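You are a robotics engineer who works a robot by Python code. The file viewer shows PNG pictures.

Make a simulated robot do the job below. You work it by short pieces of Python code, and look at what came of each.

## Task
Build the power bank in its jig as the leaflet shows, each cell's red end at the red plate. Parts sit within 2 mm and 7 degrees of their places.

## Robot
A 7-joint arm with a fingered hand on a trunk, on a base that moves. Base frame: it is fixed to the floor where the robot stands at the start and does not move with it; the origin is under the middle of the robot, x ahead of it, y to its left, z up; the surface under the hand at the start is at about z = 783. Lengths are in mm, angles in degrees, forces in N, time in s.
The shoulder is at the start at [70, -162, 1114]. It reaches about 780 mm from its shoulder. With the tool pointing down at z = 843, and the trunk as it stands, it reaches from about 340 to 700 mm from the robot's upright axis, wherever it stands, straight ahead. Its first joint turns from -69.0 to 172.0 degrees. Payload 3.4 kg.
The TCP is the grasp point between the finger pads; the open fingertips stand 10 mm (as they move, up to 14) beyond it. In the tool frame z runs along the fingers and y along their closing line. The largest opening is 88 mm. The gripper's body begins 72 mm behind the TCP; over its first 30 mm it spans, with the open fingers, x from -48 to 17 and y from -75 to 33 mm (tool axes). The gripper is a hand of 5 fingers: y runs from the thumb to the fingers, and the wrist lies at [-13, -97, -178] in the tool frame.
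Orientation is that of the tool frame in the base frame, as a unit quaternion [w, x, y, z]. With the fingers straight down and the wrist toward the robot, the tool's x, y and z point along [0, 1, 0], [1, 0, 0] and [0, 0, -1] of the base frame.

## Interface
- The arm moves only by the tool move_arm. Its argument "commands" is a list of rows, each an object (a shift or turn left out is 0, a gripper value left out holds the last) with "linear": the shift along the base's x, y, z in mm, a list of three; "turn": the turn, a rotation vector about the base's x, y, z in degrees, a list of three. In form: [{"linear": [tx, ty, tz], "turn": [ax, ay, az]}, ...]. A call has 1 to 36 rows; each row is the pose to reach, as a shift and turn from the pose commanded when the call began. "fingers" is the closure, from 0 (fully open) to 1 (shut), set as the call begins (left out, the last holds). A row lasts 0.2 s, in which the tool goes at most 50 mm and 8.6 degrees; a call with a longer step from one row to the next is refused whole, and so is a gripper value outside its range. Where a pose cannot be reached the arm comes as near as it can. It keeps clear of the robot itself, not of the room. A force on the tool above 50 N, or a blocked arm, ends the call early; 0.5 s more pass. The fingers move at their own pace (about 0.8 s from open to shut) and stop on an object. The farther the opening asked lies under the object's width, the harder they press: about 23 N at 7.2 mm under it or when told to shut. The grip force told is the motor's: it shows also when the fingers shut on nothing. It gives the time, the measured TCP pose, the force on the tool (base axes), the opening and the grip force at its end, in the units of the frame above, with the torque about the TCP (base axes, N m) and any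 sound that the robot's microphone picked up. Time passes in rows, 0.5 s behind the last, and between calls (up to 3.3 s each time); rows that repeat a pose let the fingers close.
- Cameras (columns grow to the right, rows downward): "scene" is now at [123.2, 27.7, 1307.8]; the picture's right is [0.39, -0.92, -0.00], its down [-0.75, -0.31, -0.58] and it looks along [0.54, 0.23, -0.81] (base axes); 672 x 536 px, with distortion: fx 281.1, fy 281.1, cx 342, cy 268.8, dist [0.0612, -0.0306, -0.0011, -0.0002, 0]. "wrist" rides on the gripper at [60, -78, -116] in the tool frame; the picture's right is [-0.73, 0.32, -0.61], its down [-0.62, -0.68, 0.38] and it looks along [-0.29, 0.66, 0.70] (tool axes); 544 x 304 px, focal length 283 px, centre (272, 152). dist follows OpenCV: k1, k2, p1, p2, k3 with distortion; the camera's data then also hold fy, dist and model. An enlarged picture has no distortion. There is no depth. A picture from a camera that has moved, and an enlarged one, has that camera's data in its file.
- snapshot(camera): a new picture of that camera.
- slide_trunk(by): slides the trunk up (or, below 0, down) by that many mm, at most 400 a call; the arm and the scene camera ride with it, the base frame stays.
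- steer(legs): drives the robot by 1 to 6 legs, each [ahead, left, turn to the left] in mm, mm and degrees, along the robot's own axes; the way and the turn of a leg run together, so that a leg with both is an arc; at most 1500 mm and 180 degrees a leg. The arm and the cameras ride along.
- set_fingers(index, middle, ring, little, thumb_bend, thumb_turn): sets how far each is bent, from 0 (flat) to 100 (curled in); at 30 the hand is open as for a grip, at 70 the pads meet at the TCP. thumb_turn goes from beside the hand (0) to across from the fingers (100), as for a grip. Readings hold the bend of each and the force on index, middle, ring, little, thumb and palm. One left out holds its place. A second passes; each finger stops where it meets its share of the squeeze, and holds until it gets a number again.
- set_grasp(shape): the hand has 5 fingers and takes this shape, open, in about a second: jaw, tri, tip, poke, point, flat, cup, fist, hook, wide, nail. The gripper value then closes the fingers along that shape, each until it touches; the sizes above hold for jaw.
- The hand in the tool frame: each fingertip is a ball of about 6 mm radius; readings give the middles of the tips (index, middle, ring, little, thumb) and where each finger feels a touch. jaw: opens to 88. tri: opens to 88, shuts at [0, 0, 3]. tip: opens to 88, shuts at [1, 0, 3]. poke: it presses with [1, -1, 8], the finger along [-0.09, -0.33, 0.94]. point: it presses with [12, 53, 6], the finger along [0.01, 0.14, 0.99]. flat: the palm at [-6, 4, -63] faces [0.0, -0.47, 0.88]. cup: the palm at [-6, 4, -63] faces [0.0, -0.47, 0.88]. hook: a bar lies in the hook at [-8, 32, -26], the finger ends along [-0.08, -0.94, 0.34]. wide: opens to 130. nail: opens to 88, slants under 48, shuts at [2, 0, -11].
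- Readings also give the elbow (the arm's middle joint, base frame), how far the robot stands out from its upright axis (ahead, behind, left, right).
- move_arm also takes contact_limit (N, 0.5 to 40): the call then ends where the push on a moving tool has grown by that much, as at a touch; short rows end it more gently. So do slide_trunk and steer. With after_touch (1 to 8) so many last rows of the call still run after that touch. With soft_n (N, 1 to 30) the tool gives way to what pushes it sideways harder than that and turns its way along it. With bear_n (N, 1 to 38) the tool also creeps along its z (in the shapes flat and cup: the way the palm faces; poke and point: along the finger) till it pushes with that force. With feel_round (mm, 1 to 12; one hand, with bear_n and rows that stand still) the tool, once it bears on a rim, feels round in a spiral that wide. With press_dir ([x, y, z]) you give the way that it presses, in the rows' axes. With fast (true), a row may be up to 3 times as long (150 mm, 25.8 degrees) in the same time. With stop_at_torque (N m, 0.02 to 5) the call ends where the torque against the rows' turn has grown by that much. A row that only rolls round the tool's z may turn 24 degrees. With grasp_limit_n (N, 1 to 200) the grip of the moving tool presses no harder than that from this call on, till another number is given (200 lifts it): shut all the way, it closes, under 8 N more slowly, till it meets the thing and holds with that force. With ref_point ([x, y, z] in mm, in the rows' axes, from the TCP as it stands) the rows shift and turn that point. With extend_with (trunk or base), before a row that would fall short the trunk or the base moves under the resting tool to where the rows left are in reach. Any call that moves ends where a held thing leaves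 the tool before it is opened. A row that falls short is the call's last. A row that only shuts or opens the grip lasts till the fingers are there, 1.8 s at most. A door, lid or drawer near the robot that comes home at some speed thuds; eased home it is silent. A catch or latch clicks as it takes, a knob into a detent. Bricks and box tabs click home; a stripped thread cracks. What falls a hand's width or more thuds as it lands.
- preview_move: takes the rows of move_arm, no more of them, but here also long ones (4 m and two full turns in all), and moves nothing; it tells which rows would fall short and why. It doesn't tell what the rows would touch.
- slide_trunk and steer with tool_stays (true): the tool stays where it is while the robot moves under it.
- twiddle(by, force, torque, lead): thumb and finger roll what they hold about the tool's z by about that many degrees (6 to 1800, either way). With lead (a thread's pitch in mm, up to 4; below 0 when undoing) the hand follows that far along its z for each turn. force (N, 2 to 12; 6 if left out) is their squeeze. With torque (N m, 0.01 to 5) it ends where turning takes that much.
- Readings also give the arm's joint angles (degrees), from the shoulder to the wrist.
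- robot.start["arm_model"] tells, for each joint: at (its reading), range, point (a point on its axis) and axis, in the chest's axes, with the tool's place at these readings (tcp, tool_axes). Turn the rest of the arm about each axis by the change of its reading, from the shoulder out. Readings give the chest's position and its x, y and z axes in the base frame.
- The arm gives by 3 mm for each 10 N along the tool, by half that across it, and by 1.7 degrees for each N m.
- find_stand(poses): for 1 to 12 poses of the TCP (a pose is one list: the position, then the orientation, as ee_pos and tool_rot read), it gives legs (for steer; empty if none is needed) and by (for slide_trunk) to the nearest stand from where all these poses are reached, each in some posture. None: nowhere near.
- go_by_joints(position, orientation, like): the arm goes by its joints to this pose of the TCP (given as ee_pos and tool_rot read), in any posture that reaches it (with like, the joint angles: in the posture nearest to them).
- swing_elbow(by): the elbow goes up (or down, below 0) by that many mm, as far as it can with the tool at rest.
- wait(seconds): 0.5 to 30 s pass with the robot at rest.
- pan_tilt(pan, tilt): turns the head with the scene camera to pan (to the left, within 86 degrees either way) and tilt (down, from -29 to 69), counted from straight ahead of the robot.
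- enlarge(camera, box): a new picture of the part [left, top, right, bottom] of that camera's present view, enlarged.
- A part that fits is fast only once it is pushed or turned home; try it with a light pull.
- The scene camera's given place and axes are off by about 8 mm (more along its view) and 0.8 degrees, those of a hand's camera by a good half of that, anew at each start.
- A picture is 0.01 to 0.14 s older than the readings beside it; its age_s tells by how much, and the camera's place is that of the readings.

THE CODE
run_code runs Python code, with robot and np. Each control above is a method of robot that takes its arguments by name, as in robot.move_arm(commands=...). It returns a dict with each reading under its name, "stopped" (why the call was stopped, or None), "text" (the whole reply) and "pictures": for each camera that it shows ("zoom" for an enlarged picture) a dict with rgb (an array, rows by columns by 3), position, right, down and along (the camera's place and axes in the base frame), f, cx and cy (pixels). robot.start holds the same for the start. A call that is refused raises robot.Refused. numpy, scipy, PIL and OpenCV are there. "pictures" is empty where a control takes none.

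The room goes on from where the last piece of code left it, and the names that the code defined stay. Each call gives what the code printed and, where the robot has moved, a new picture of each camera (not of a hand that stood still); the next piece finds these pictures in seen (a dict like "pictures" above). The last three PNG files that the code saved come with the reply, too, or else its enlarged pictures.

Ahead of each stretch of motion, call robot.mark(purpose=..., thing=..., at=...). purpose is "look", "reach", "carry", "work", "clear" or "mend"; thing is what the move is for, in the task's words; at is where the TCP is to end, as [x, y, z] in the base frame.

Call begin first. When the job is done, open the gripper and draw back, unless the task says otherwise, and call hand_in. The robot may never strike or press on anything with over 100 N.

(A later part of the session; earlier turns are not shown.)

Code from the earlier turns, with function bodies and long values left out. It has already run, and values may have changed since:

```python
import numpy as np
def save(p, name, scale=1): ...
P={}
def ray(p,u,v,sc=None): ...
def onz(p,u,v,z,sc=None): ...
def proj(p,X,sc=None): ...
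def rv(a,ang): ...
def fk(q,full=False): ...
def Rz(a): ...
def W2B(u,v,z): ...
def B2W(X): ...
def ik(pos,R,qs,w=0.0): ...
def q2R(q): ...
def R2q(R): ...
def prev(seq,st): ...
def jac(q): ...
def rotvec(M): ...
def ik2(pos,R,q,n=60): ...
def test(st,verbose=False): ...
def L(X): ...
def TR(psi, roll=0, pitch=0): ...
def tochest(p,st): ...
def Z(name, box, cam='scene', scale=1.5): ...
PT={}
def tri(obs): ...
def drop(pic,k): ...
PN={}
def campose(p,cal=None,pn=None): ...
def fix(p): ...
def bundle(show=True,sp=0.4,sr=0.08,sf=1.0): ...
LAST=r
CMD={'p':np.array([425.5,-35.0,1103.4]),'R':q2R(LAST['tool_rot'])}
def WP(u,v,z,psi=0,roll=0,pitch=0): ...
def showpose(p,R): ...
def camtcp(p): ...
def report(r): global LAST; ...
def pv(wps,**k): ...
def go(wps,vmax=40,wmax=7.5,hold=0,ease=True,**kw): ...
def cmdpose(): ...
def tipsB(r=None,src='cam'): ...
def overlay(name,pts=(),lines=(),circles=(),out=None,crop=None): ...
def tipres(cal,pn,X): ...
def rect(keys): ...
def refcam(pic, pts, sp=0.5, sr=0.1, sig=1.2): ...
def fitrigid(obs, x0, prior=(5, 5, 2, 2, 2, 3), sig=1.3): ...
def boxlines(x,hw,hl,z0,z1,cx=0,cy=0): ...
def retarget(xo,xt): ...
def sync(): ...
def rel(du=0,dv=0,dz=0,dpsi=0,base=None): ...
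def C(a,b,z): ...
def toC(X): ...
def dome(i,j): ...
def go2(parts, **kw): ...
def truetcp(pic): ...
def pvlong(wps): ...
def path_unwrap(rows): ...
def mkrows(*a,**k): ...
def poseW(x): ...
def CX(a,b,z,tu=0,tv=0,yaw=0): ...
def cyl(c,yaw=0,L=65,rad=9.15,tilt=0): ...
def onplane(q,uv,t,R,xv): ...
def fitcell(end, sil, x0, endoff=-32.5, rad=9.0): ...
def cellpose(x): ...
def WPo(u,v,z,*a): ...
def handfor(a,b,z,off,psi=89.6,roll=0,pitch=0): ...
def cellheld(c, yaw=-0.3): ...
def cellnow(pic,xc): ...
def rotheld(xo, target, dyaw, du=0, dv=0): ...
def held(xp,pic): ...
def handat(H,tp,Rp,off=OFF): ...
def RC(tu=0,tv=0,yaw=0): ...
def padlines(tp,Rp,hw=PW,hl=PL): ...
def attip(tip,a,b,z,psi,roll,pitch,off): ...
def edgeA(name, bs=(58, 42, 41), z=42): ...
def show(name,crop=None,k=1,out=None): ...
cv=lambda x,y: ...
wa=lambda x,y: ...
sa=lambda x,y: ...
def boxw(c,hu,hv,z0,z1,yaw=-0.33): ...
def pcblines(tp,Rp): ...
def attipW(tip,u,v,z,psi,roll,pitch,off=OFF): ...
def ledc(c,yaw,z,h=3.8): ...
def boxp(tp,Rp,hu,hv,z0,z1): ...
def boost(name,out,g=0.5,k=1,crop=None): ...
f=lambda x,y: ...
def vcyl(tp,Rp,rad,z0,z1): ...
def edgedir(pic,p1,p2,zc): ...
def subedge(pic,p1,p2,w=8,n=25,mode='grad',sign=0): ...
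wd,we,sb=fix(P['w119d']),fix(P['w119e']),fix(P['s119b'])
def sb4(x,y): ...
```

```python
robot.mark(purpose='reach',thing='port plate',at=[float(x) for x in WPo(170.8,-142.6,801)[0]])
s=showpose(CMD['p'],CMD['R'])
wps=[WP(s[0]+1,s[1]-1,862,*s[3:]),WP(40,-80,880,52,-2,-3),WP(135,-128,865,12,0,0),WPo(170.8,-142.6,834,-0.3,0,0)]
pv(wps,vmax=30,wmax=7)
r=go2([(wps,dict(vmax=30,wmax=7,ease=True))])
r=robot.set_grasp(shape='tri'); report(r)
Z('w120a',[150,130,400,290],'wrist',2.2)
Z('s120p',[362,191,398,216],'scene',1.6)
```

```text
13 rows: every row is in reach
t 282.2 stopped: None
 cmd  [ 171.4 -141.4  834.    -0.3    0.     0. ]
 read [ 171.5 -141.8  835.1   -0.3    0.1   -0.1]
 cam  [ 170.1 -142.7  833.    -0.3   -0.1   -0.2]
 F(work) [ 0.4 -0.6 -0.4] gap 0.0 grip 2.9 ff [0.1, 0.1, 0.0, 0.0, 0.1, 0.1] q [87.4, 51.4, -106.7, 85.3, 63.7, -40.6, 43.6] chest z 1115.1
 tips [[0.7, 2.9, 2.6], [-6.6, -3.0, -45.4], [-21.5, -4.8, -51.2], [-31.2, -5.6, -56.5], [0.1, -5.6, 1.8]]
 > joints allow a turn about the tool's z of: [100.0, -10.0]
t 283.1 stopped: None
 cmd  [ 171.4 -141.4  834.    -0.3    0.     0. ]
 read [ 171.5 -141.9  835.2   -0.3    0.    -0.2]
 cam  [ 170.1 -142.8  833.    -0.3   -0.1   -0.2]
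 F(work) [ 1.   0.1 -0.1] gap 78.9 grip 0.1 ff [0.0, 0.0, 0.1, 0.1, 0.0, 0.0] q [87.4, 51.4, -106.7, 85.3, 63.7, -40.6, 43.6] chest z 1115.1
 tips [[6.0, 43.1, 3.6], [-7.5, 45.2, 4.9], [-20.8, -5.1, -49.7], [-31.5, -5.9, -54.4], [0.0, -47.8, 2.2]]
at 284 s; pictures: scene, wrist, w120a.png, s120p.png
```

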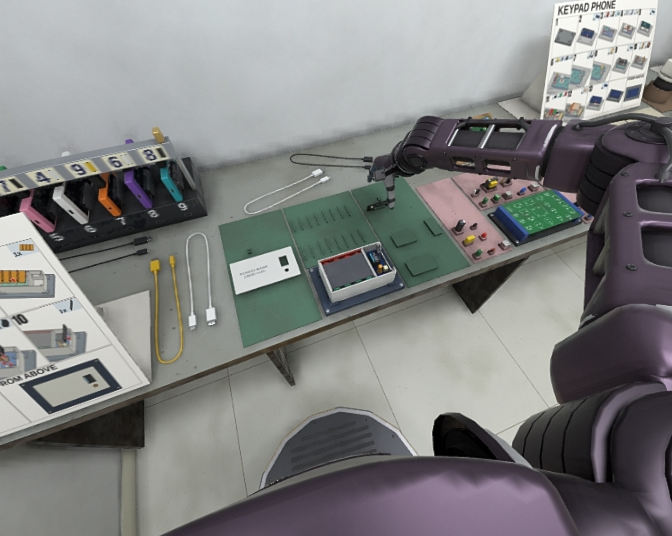

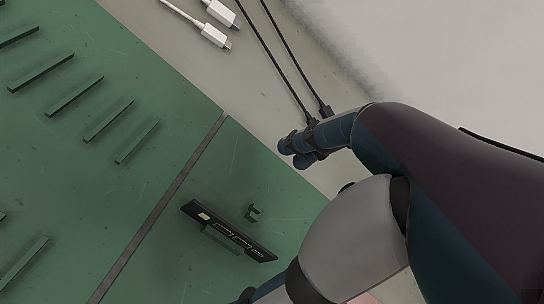

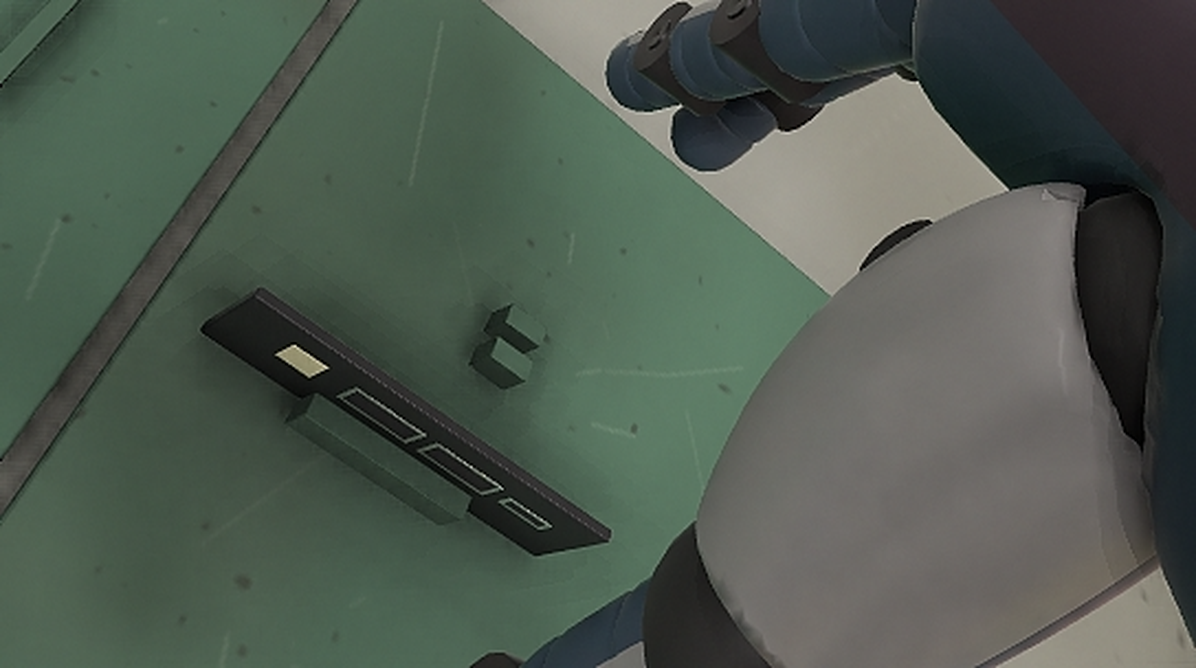

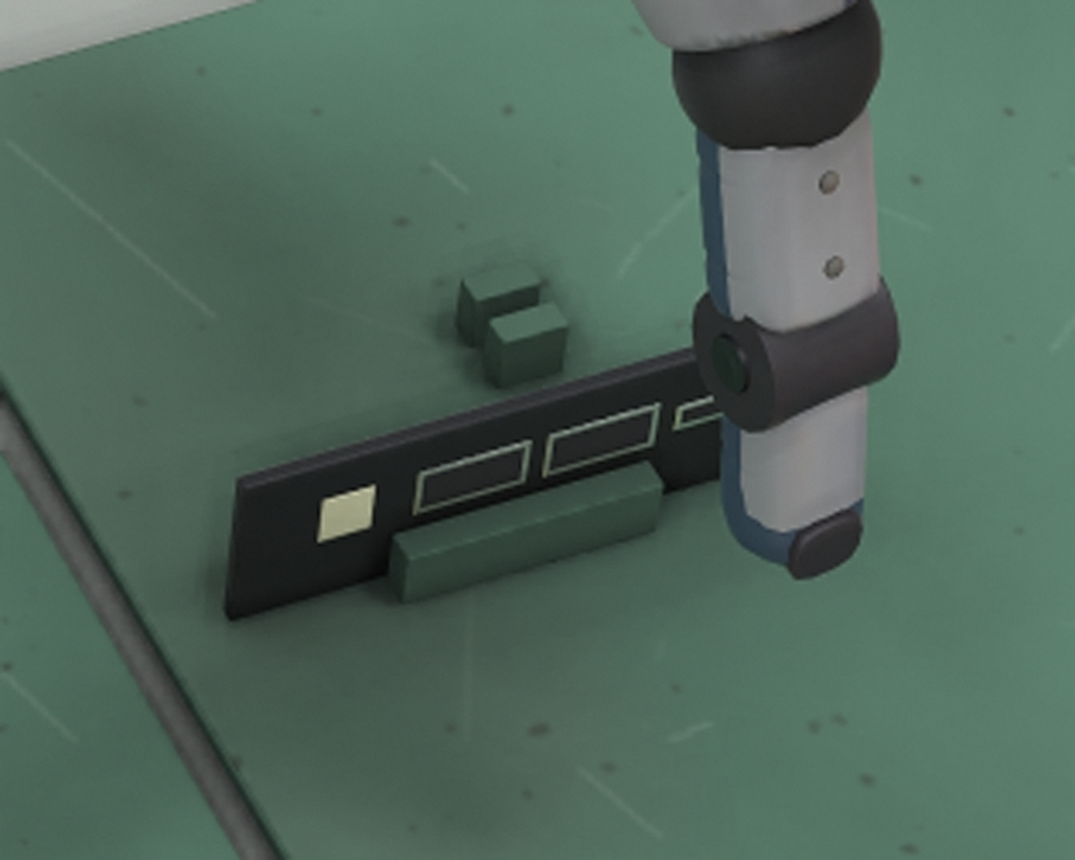

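```python
T,L,Hh=0.9,33.0,19.0
obs=[('w120a',(-T,L,0),(203,332)),('w120a',(-T,-L,0),(537,556)),('w120a',(T,L,Hh),(261,288)),('w120a',(-T,-L,Hh),(609,541)),
     ('s120p',(-T,L,0),(229,620)),('s120p',(-T,L,Hh),(241,489)),('s120p',(T,L,Hh),(238,478))]
xp=fitrigid(obs,[170.8,-142.6,782.1,0,0,-0.3],prior=(5,5,2,1,2,3),sig=1.5)
tp,Rp=poseW(xp)
overlay('w120a',lines=boxp(tp,Rp,T,L,0,Hh),out='o1')
Z('s120c',[356,238,398,278],'scene',1.8)
```

```text
fit [ 168.81 -141.29  782.82    0.31   -0.18   -0.24] +- [0.23 0.18 0.35 0.25 0.5  0.22] res [-3.3 -4.6  0.1 -0.3  0.1 -5.9  1.8  1.   1.8  1.6  4.5  1.3  0.3  0.6]
at 286 s; pictures: o1.png, s120c.png
```

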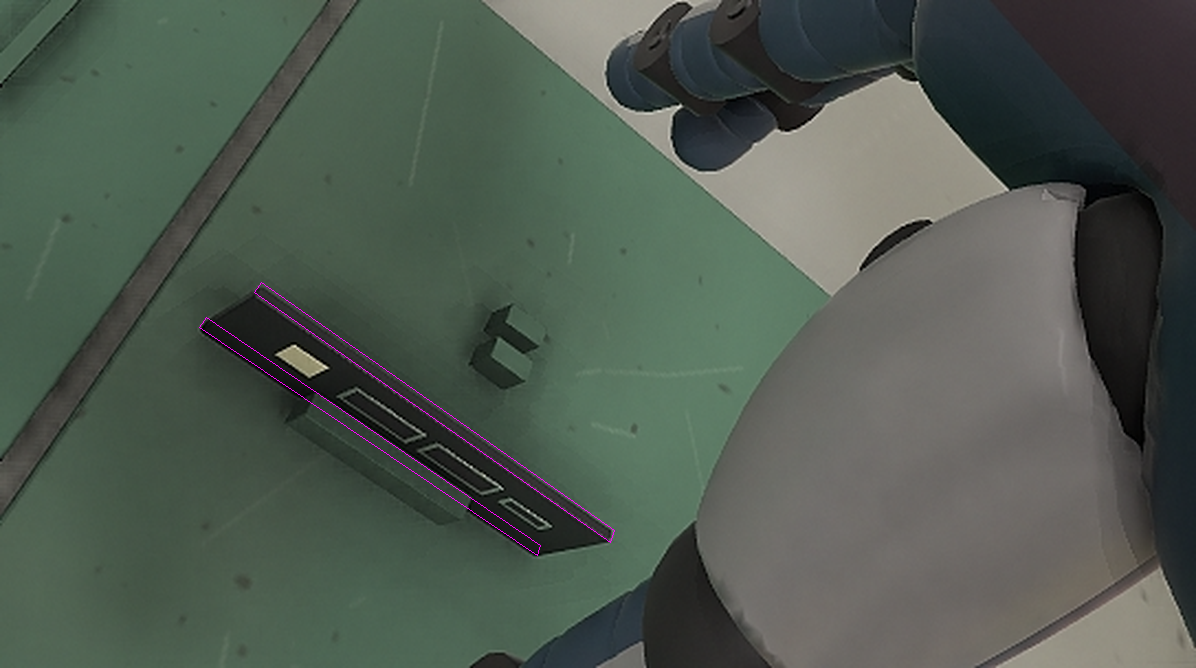

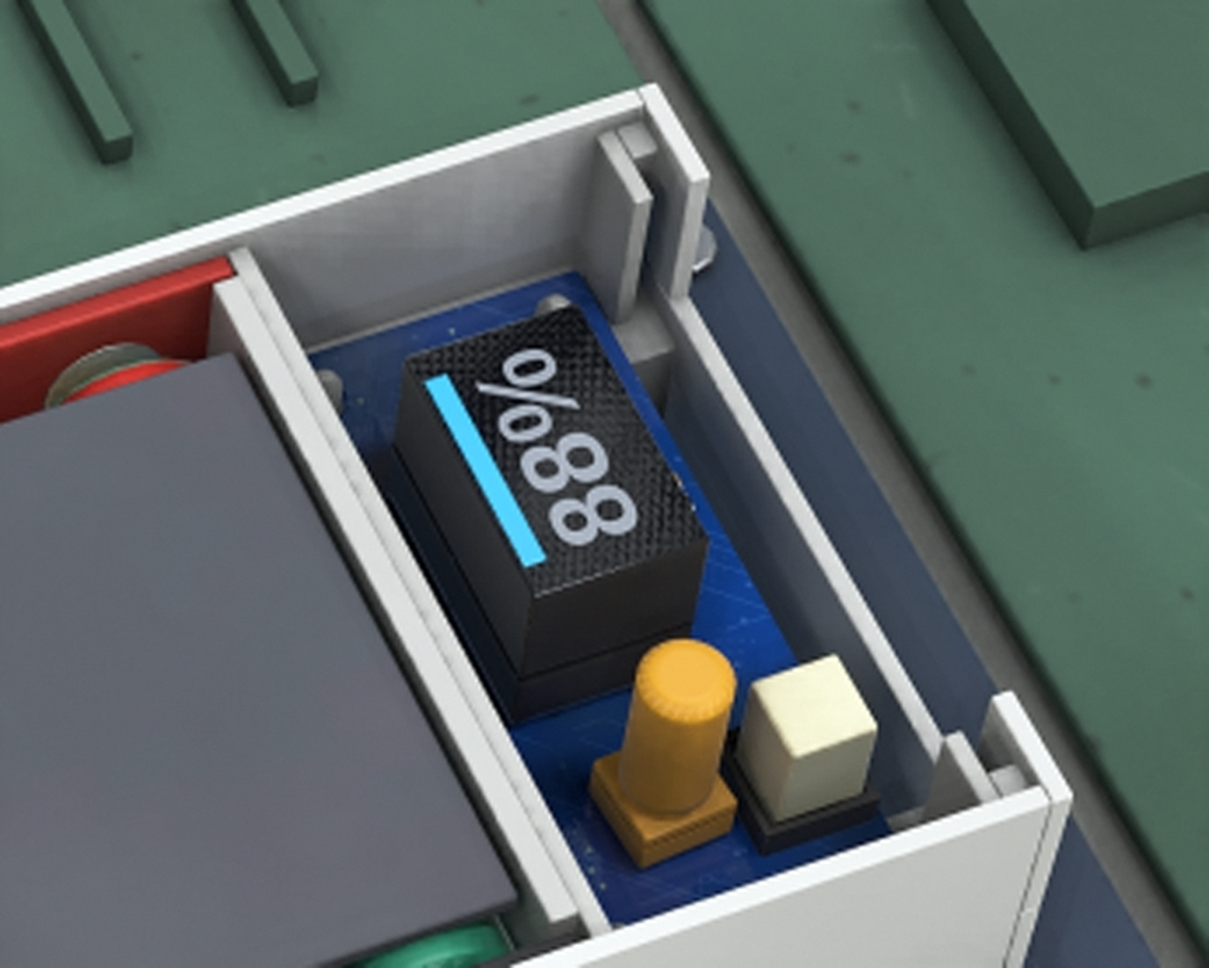

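```python
xw=fitrigid([o for o in obs if o[0]=='w120a'],[170.8,-142.6,782.1,0,0,-0.3],prior=(5,5,0.7,0.3,1,1),sig=1.5)
ct=B2W(truetcp('w120a')[0]); d=xw[:3]+[0,0,19]-ct; print('plate top rel. TCP',d)
w=rel(d[0]+0.7,d[1]+0.5,d[2]-0.6); print(showpose(*w))
r=go2([([(w[0]+[0,0,10],w[1]),w],dict(vmax=7,wmax=5,ease=True))],fingers=0.8,contact_limit=4)
Z('w121a',[190,160,340,290],'wrist',2.2)
Z('s121p',[362,191,398,216],'scene',1.6)
```

```text
fit [ 169.32 -142.2   781.18    0.03   -0.3     0.05] +- [0.25 0.22 0.47 0.26 0.58 0.23] res [-1.6 -0.1  0.5 -0.4  0.6 -0.7  0.9  0.9]
plate top rel. TCP [ -0.8   0.6 -32.8]
[ 171.3 -140.3  800.6   -0.3    0.     0. ]
t 290.2 stopped: None
 cmd  [ 171.3 -140.3  800.6   -0.3    0.     0. ]
 read [ 172.5 -138.9  801.3   -0.3    0.1   -0.1]
 cam  [ 171.9 -140.4  801.1   -0.3   -0.1   -0.3]
 F(work) [ 0.2  0.5 -0.5] gap 18.1 grip 0.0 ff [0.0, 0.1, 0.0, 0.1, 0.0, 0.1] q [83.0, 49.7, -106.5, 82.7, 60.0, -37.4, 45.8] chest z 1115.1
 tips [[7.2, 15.9, 2.6], [-6.6, 15.3, 3.3], [-20.4, -6.0, -48.1], [-30.3, -7.5, -53.3], [0.4, -13.5, 1.3]]
 > joints allow a turn about the tool's z of: [100.0, -10.0]
at 290 s; pictures: scene, wrist, w121a.png, s121p.png
```

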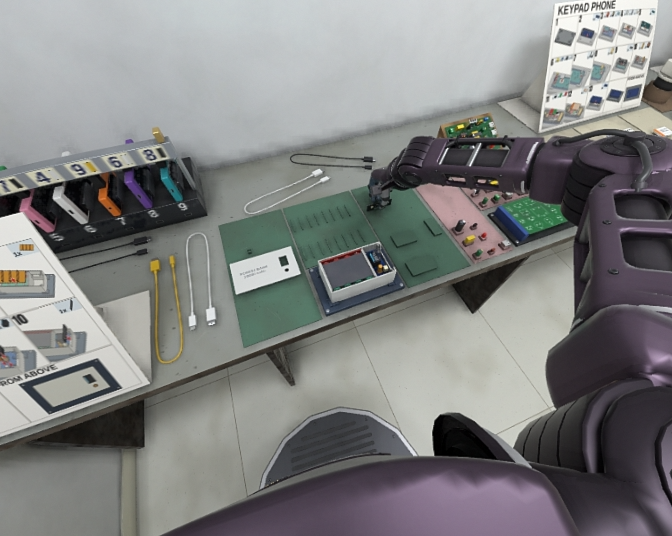

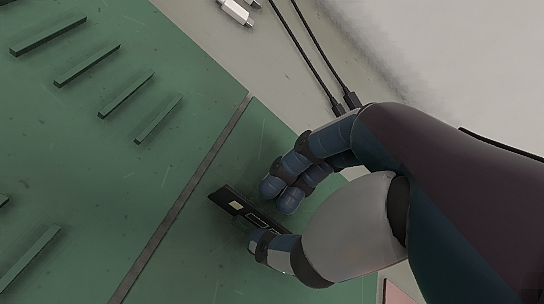

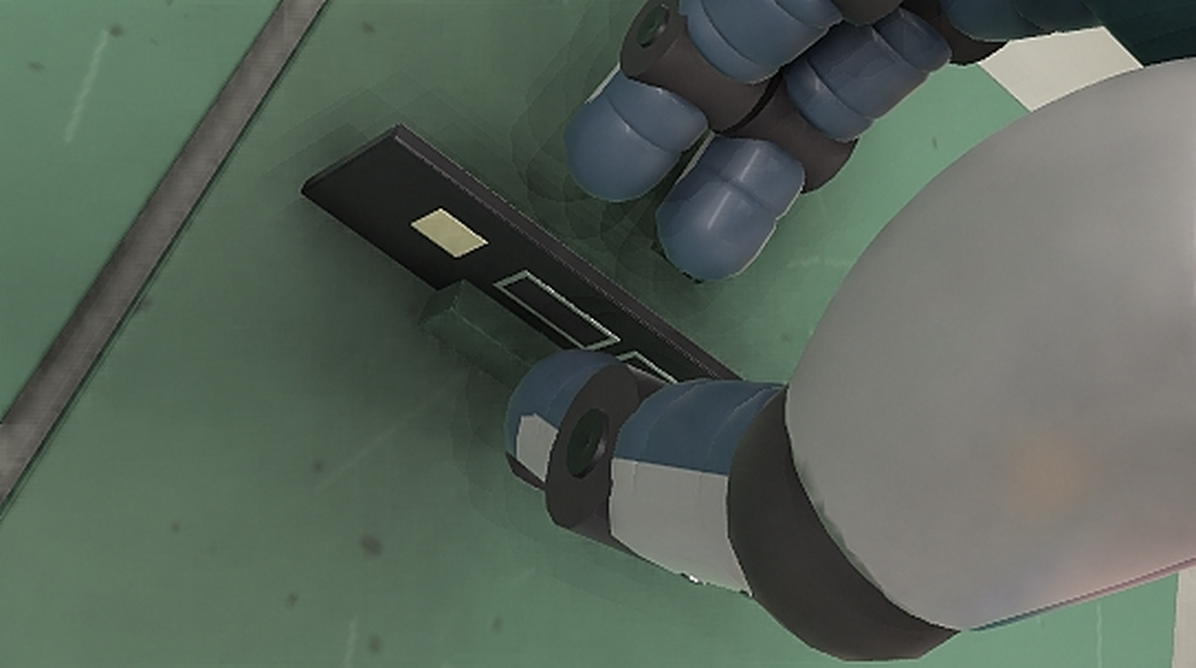

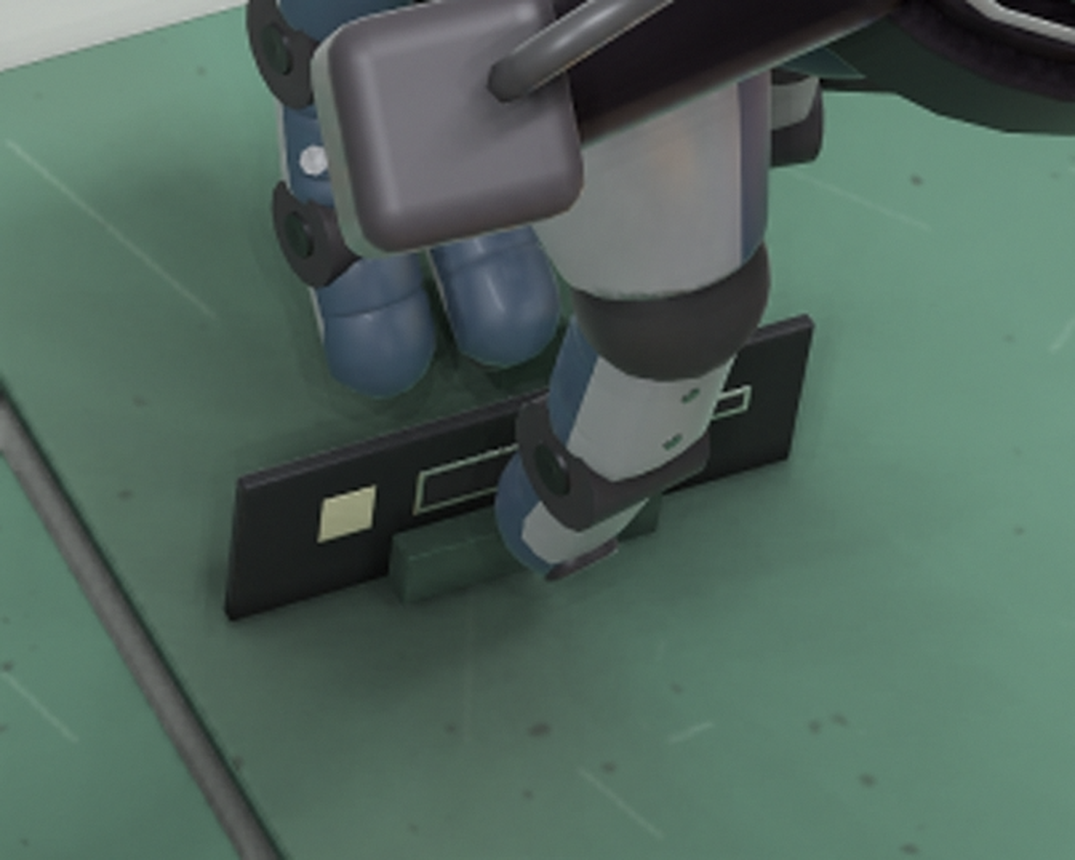

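```python
obs=[('w121a',(-T,L,0),(303,193)),('w121a',(T,L,Hh),(401,124)),('w121a',(-T,L,Hh),(393,134))]
xw=fitrigid(obs,[169.3,-142.2,781.2,0,-0.3,-0.1],prior=(3,3,1,0.1,0.5,0.2),sig=1.5)
t,R=truetcp('w121a'); tp,Rp=poseW(xw); print('top centre in tool',R.T@(tp+Rp@[0,0,19]-t))
overlay('w121a',lines=boxp(tp,Rp,T,L,0,Hh),circles=[(t+R@np.array(x),6) for x in [LAST['fingertips'][i] for i in (0,1,4)]],out='o1')
```

```text
fit [ 171.26 -142.66  781.39   -0.01   -0.01   -0.11] +- [0.55 0.28 0.91 0.1  0.4  0.2 ] res [-0.2 -1.   0.  -1.7  0.1  2.7]
top centre in tool [-2.2 -0.7  0.7]
at 290 s; pictures: o1.png
```

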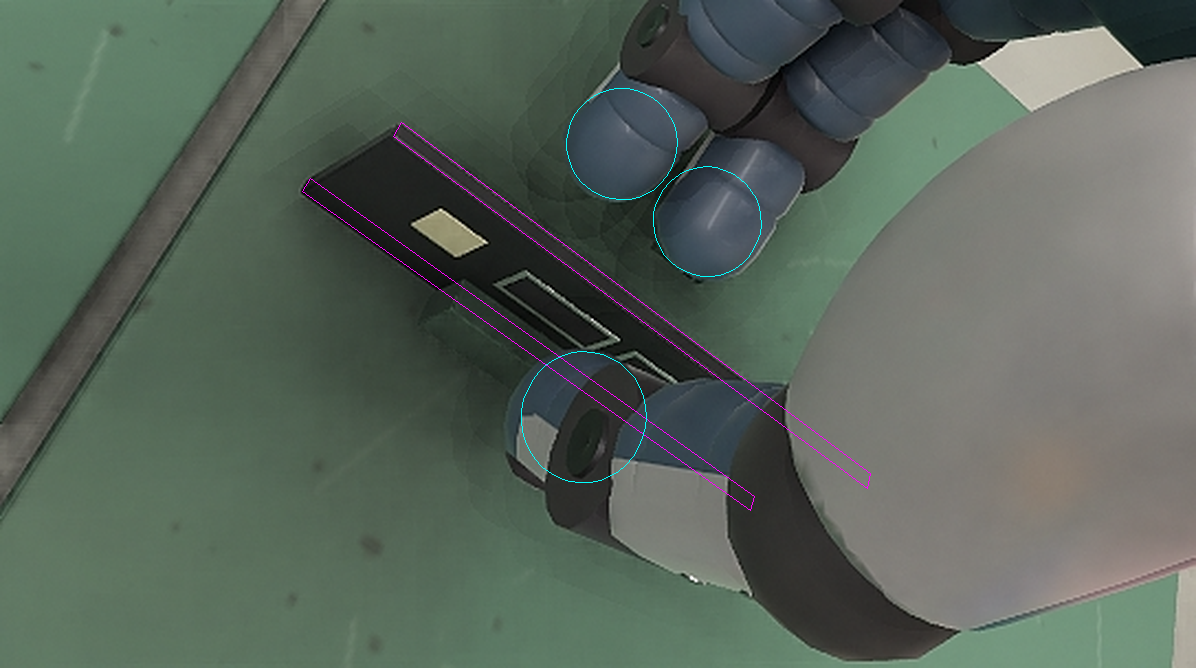

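```python
r=go2([([rel(-0.8,-1.3,-1.8)],dict(vmax=2,wmax=5,ease=False,hold=6))],fingers=1.0,grasp_limit_n=9)
Z('w122a',[190,160,340,290],'wrist',2.2)
Z('s122p',[362,191,398,216],'scene',1.6)
```

```text
t 292.3 stopped: None
 cmd  [ 170.5 -141.6  798.8   -0.3    0.     0. ]
 read [ 171.9 -140.5  799.    -0.3    0.1   -0.1]
 cam  [ 172.  -143.3  799.1   -0.3   -0.1   -0.3]
 F(work) [0.9 1.  0.2] gap 0.1 grip 8.7 ff [4.8, 3.9, 0.0, 0.0, 7.4, 0.0] q [82.7, 49.9, -106.5, 82.3, 60.2, -37.0, 45.4] chest z 1115.1
 tips [[8.2, 3.7, 4.4], [-7.7, 5.6, 3.1], [-19.7, -5.8, -51.6], [-29.5, -7.4, -56.7], [-0.1, -5.4, 1.7]]
 > mean force: [0.7, -0.22, 0.29]
 > touch: [[6.9, 1.0, 2.9], [-4.6, 2.2, 6.8], -, -, [0.0, -1.2, 2.2]]
 > joints allow a turn about the tool's z of: [110.0, -10.0]
at 292 s; pictures: scene, wrist, w122a.png, s122p.png
```

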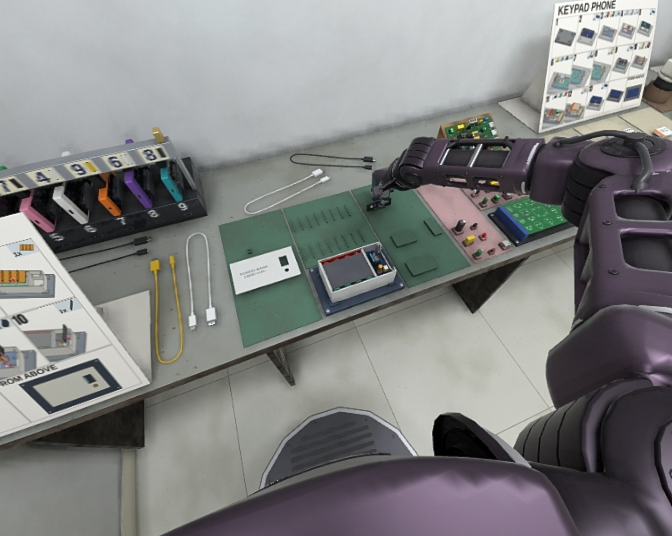

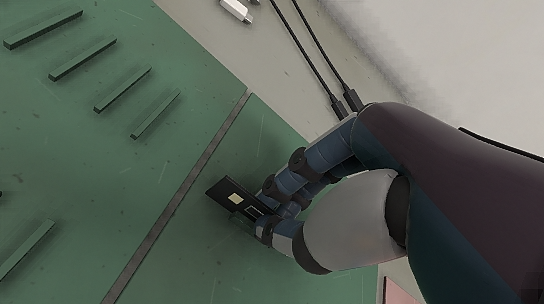

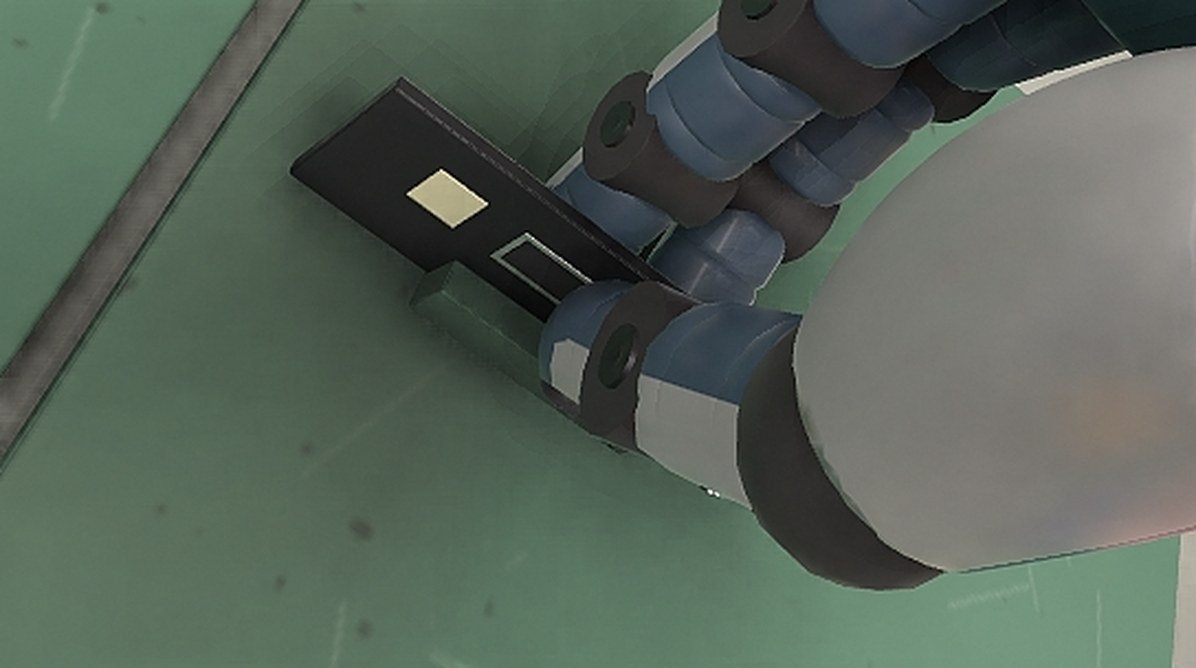

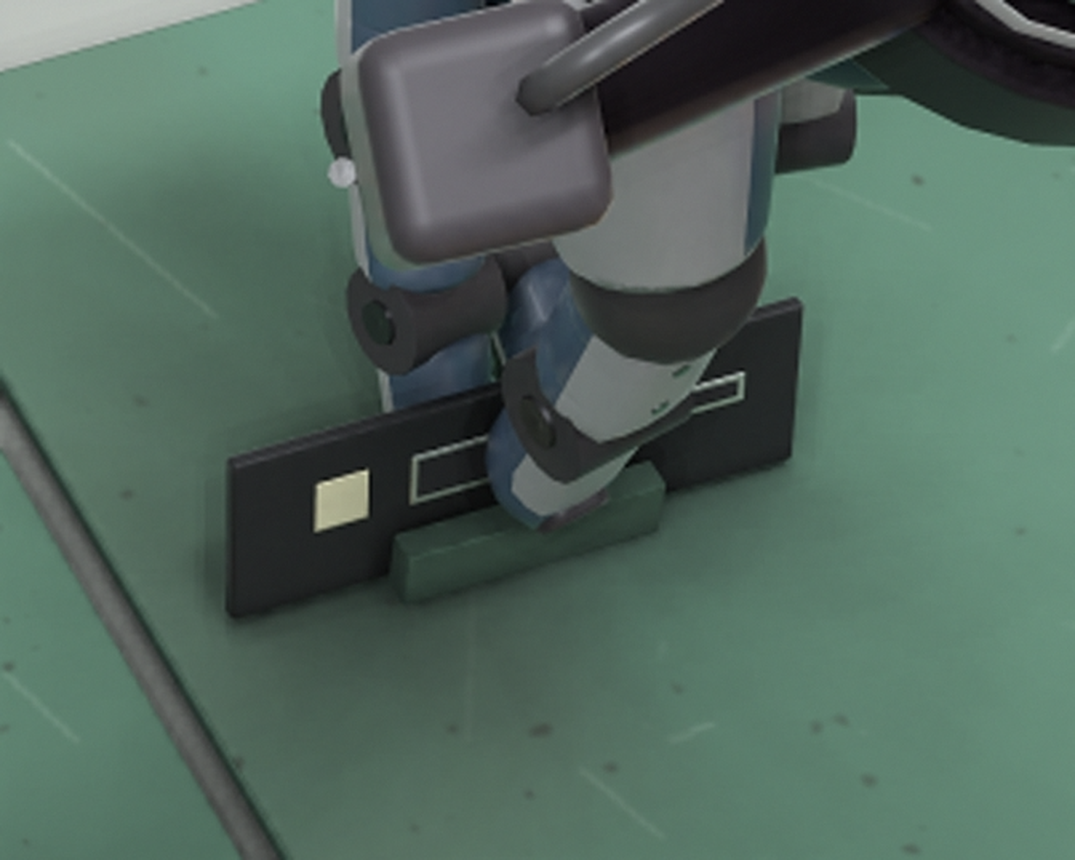

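```python
print(proj(fix(P['s122p']),PT['pBL']))
obs=[('w122a',(-T,L,0),(291,174)),('w122a',(T,L,Hh),(402,77)),('w122a',(-T,L,Hh),(395,87)),
     ('s122p',(-T,L,0),(232,618)),('s122p',(-T,L,Hh),(233,470)),('s122p',(-T,-L,0),(791,457)),('s122p',(-T,-L,Hh),(803,306))]
xs=fitrigid([o for o in obs if o[0]=='s122p'],[170.8,-142.6,782.1,0,5,-0.3],prior=(3,3,0.3,0.5,8,2),sig=1.5)
xw=fitrigid([o for o in obs if o[0]=='w122a'],xs,prior=(2,2,1,0.2,3,0.5),sig=1.5)
H=held(xw,'w122a'); print(H)
tp,Rp=poseW(xw); overlay('w122a',lines=boxp(tp,Rp,T,L,0,Hh),out='o1')
tq,Rq=poseW(CX(-0.1,-63.8,50,0,0,90)); w=handat(H,tq,Rq,off=[0,1.7,0]); s=showpose(*w); print(s)
```

```text
[231.1 614.8]
fit [ 169.79 -141.74  782.06    0.17    9.42   -0.23] +- [0.3  0.19 0.3  0.21 0.69 0.26] res [-0.4  0.9 -0.  -0.6 -0.1 -0.7  0.5  0.3]
fit [ 170.58 -142.66  782.01    0.13   10.59   -0.29] +- [0.57 0.27 0.92 0.19 0.81 0.49] res [-0.8 -0.4 -0.1 -1.2  0.8  1.5]
(array([ 0.6, -1.5, 17.1]), array([[ 0. ,  1. , -0. ],
       [ 1. ,  0. ,  0.2],
       [ 0.2, -0. , -1. ]]))
[ -0.8 -69.4 858.   89.6  -0.2 -10.8]
at 292 s; pictures: o1.png
```

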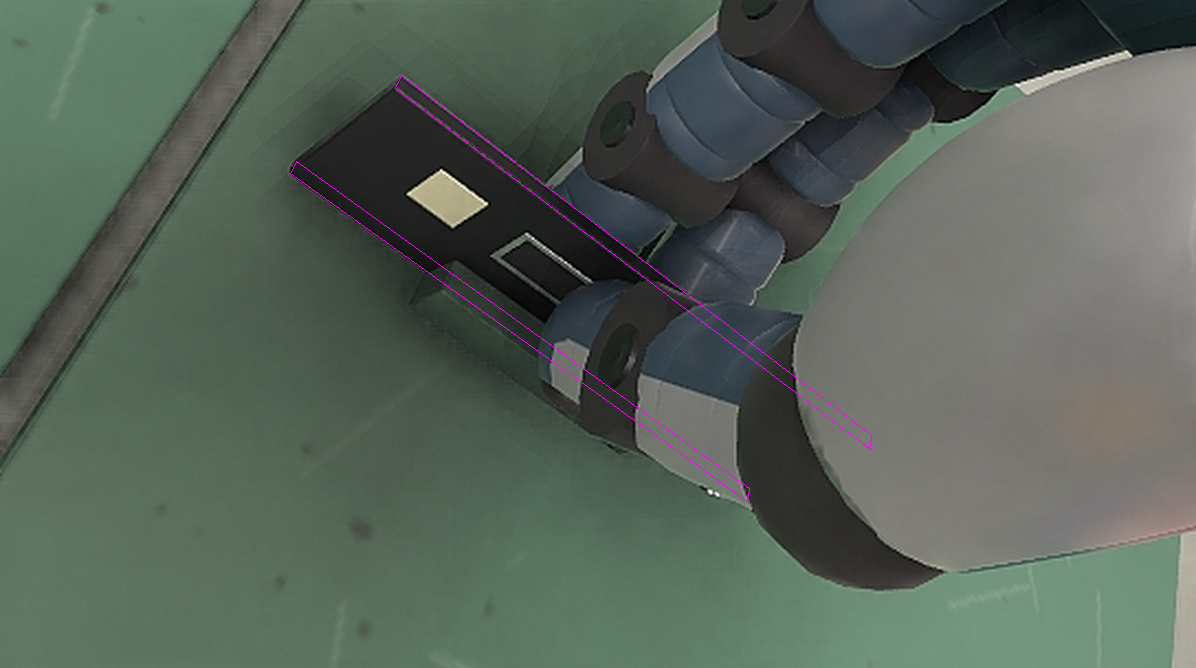

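```python
robot.mark(purpose='carry',thing='port plate',at=[float(x) for x in handat(H,*poseW(CX(-0.1,-63.8,33,0,0,90)),off=[0,1.7,0])[0]])
w1=rel(1.6,0,12)
wps=[WP(160,-140,845,6,0,-1),WP(90,-115,878,45,0,-6),WP(15,-78,876,83,0,-10),WP(s[0],s[1],866,*s[3:]),w]
pv([w1]+wps,vmax=30,wmax=7)
r=go2([([w1],dict(vmax=5,wmax=5,ease=True)),(wps,dict(vmax=25,wmax=7,ease=True,hold=1))])
Z('w123a',[170,150,350,300],'wrist',2.2)
Z('s123c',[362,238,404,278],'scene',1.8)
```

```text
16 rows: every row is in reach
t 297.0 stopped: None
 cmd  [ -0.8 -69.4 858.   89.6  -0.2 -10.8]
 read [ -1.4 -69.9 859.1  89.1  -0.2 -11.2]
 cam  [ -0.7 -71.6 859.   89.3  -0.4 -11.1]
 F(work) [ 1.2  0.6 -0.2] gap 0.0 grip 8.7 ff [4.4, 3.3, 0.0, 0.0, 7.7, 0.0] q [78.3, 66.6, -93.8, 97.7, 132.5, -60.9, -82.6] chest z 1112.4
 tips [[8.2, 3.7, 4.4], [-7.3, 4.9, 3.1], [-21.6, -3.8, -54.7], [-30.8, -5.0, -59.2], [0.4, -5.7, 1.3]]
 > touch: [[6.7, -0.3, 2.8], [-7.9, 1.3, 2.6], -, -, [0.3, -2.0, 2.5]]
 > joints allow a turn about the tool's z of: [50.0, -100.0]
at 297 s; pictures: scene, wrist, w123a.png, s123c.png
```

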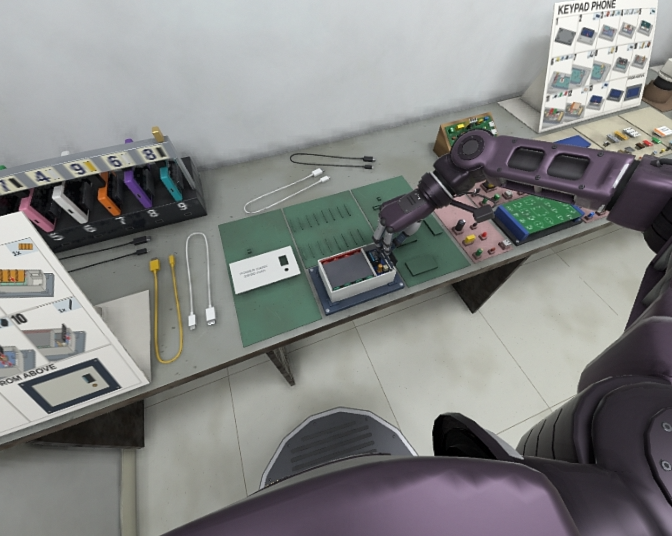

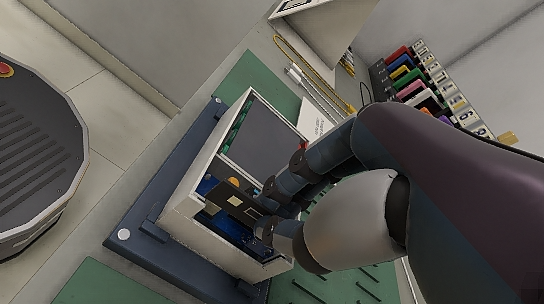

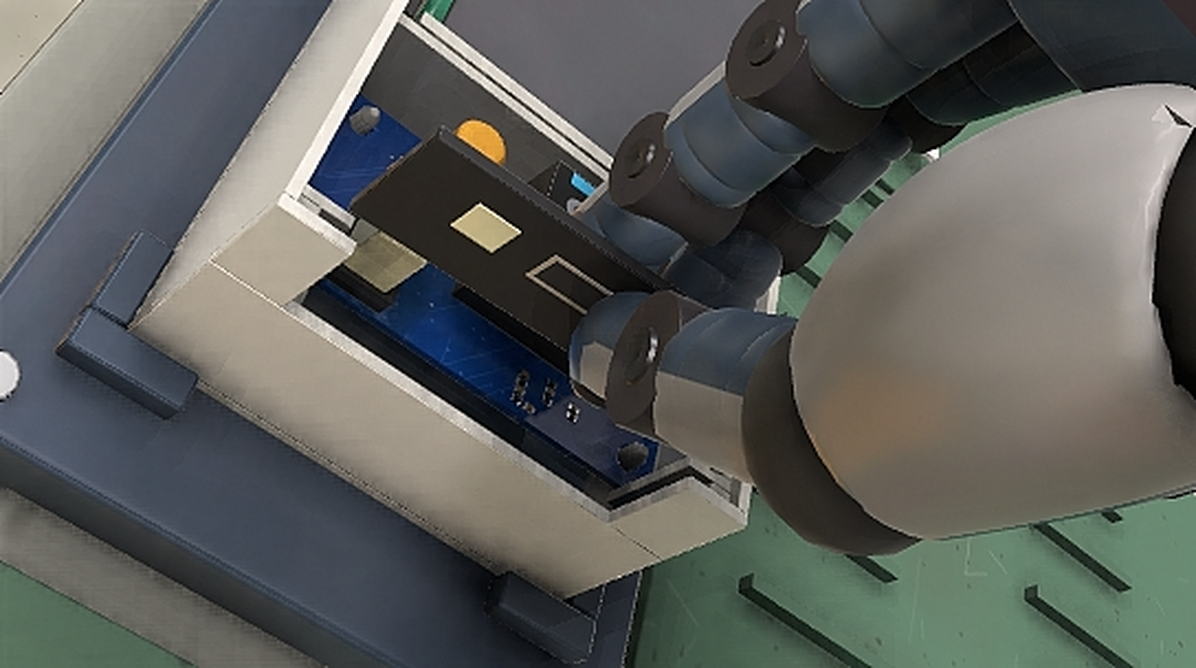

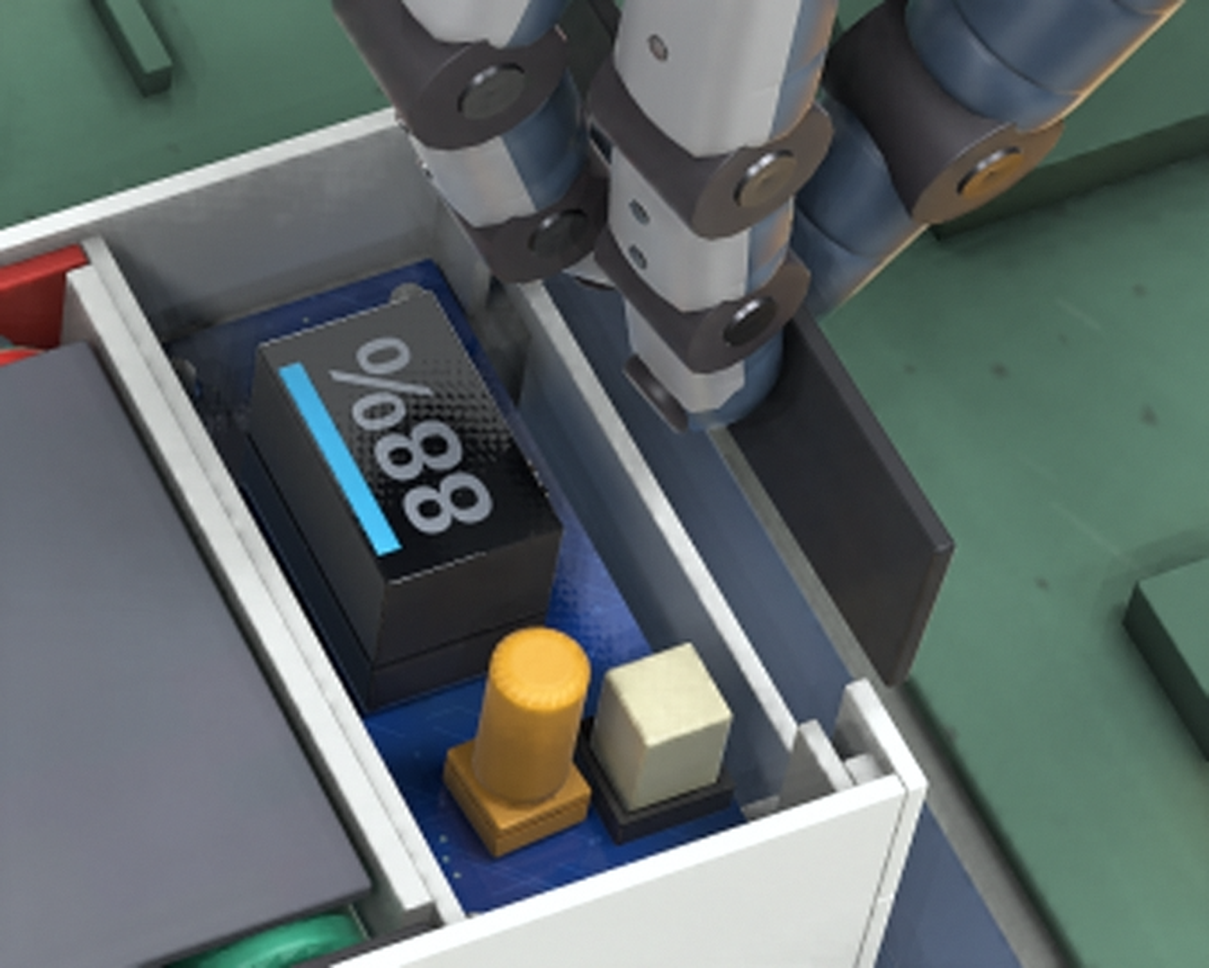

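```python
Z('w123b',[185,172,275,236],'wrist',2.2)
Z('w123c',[255,235,315,275],'wrist',2.2)
Z('s123b',[382,250,400,272],'scene',1.6)
for n in ['w123b','w123c','s123b']:
    print(n,{k:proj(fix(P[n]),PT[k]).round(0).tolist() for k in ['CNRo','wNRf','CFRo','wFRn','_soNL','_soNR']})
```

```text
w123b {'CNRo': [157.0, 244.0], 'wNRf': [332.0, 365.0], 'CFRo': [1254.0, 1006.0], 'wFRn': [1119.0, 912.0], '_soNL': [354.0, 243.0], '_soNR': [287.0, 375.0]}
w123c {'CNRo': [-1027.0, -664.0], 'wNRf': [-748.0, -470.0], 'CFRo': [727.0, 555.0], 'wFRn': [512.0, 406.0], '_soNL': [-712.0, -665.0], '_soNR': [-819.0, -453.0]}
s123b {'CNRo': [667.0, 644.0], 'wNRf': [606.0, 541.0], 'CFRo': [258.0, -52.0], 'wFRn': [312.0, 40.0], '_soNL': [370.0, 679.0], '_soNR': [480.0, 641.0]}
at 297 s; pictures: w123b.png, w123c.png, s123b.png
```

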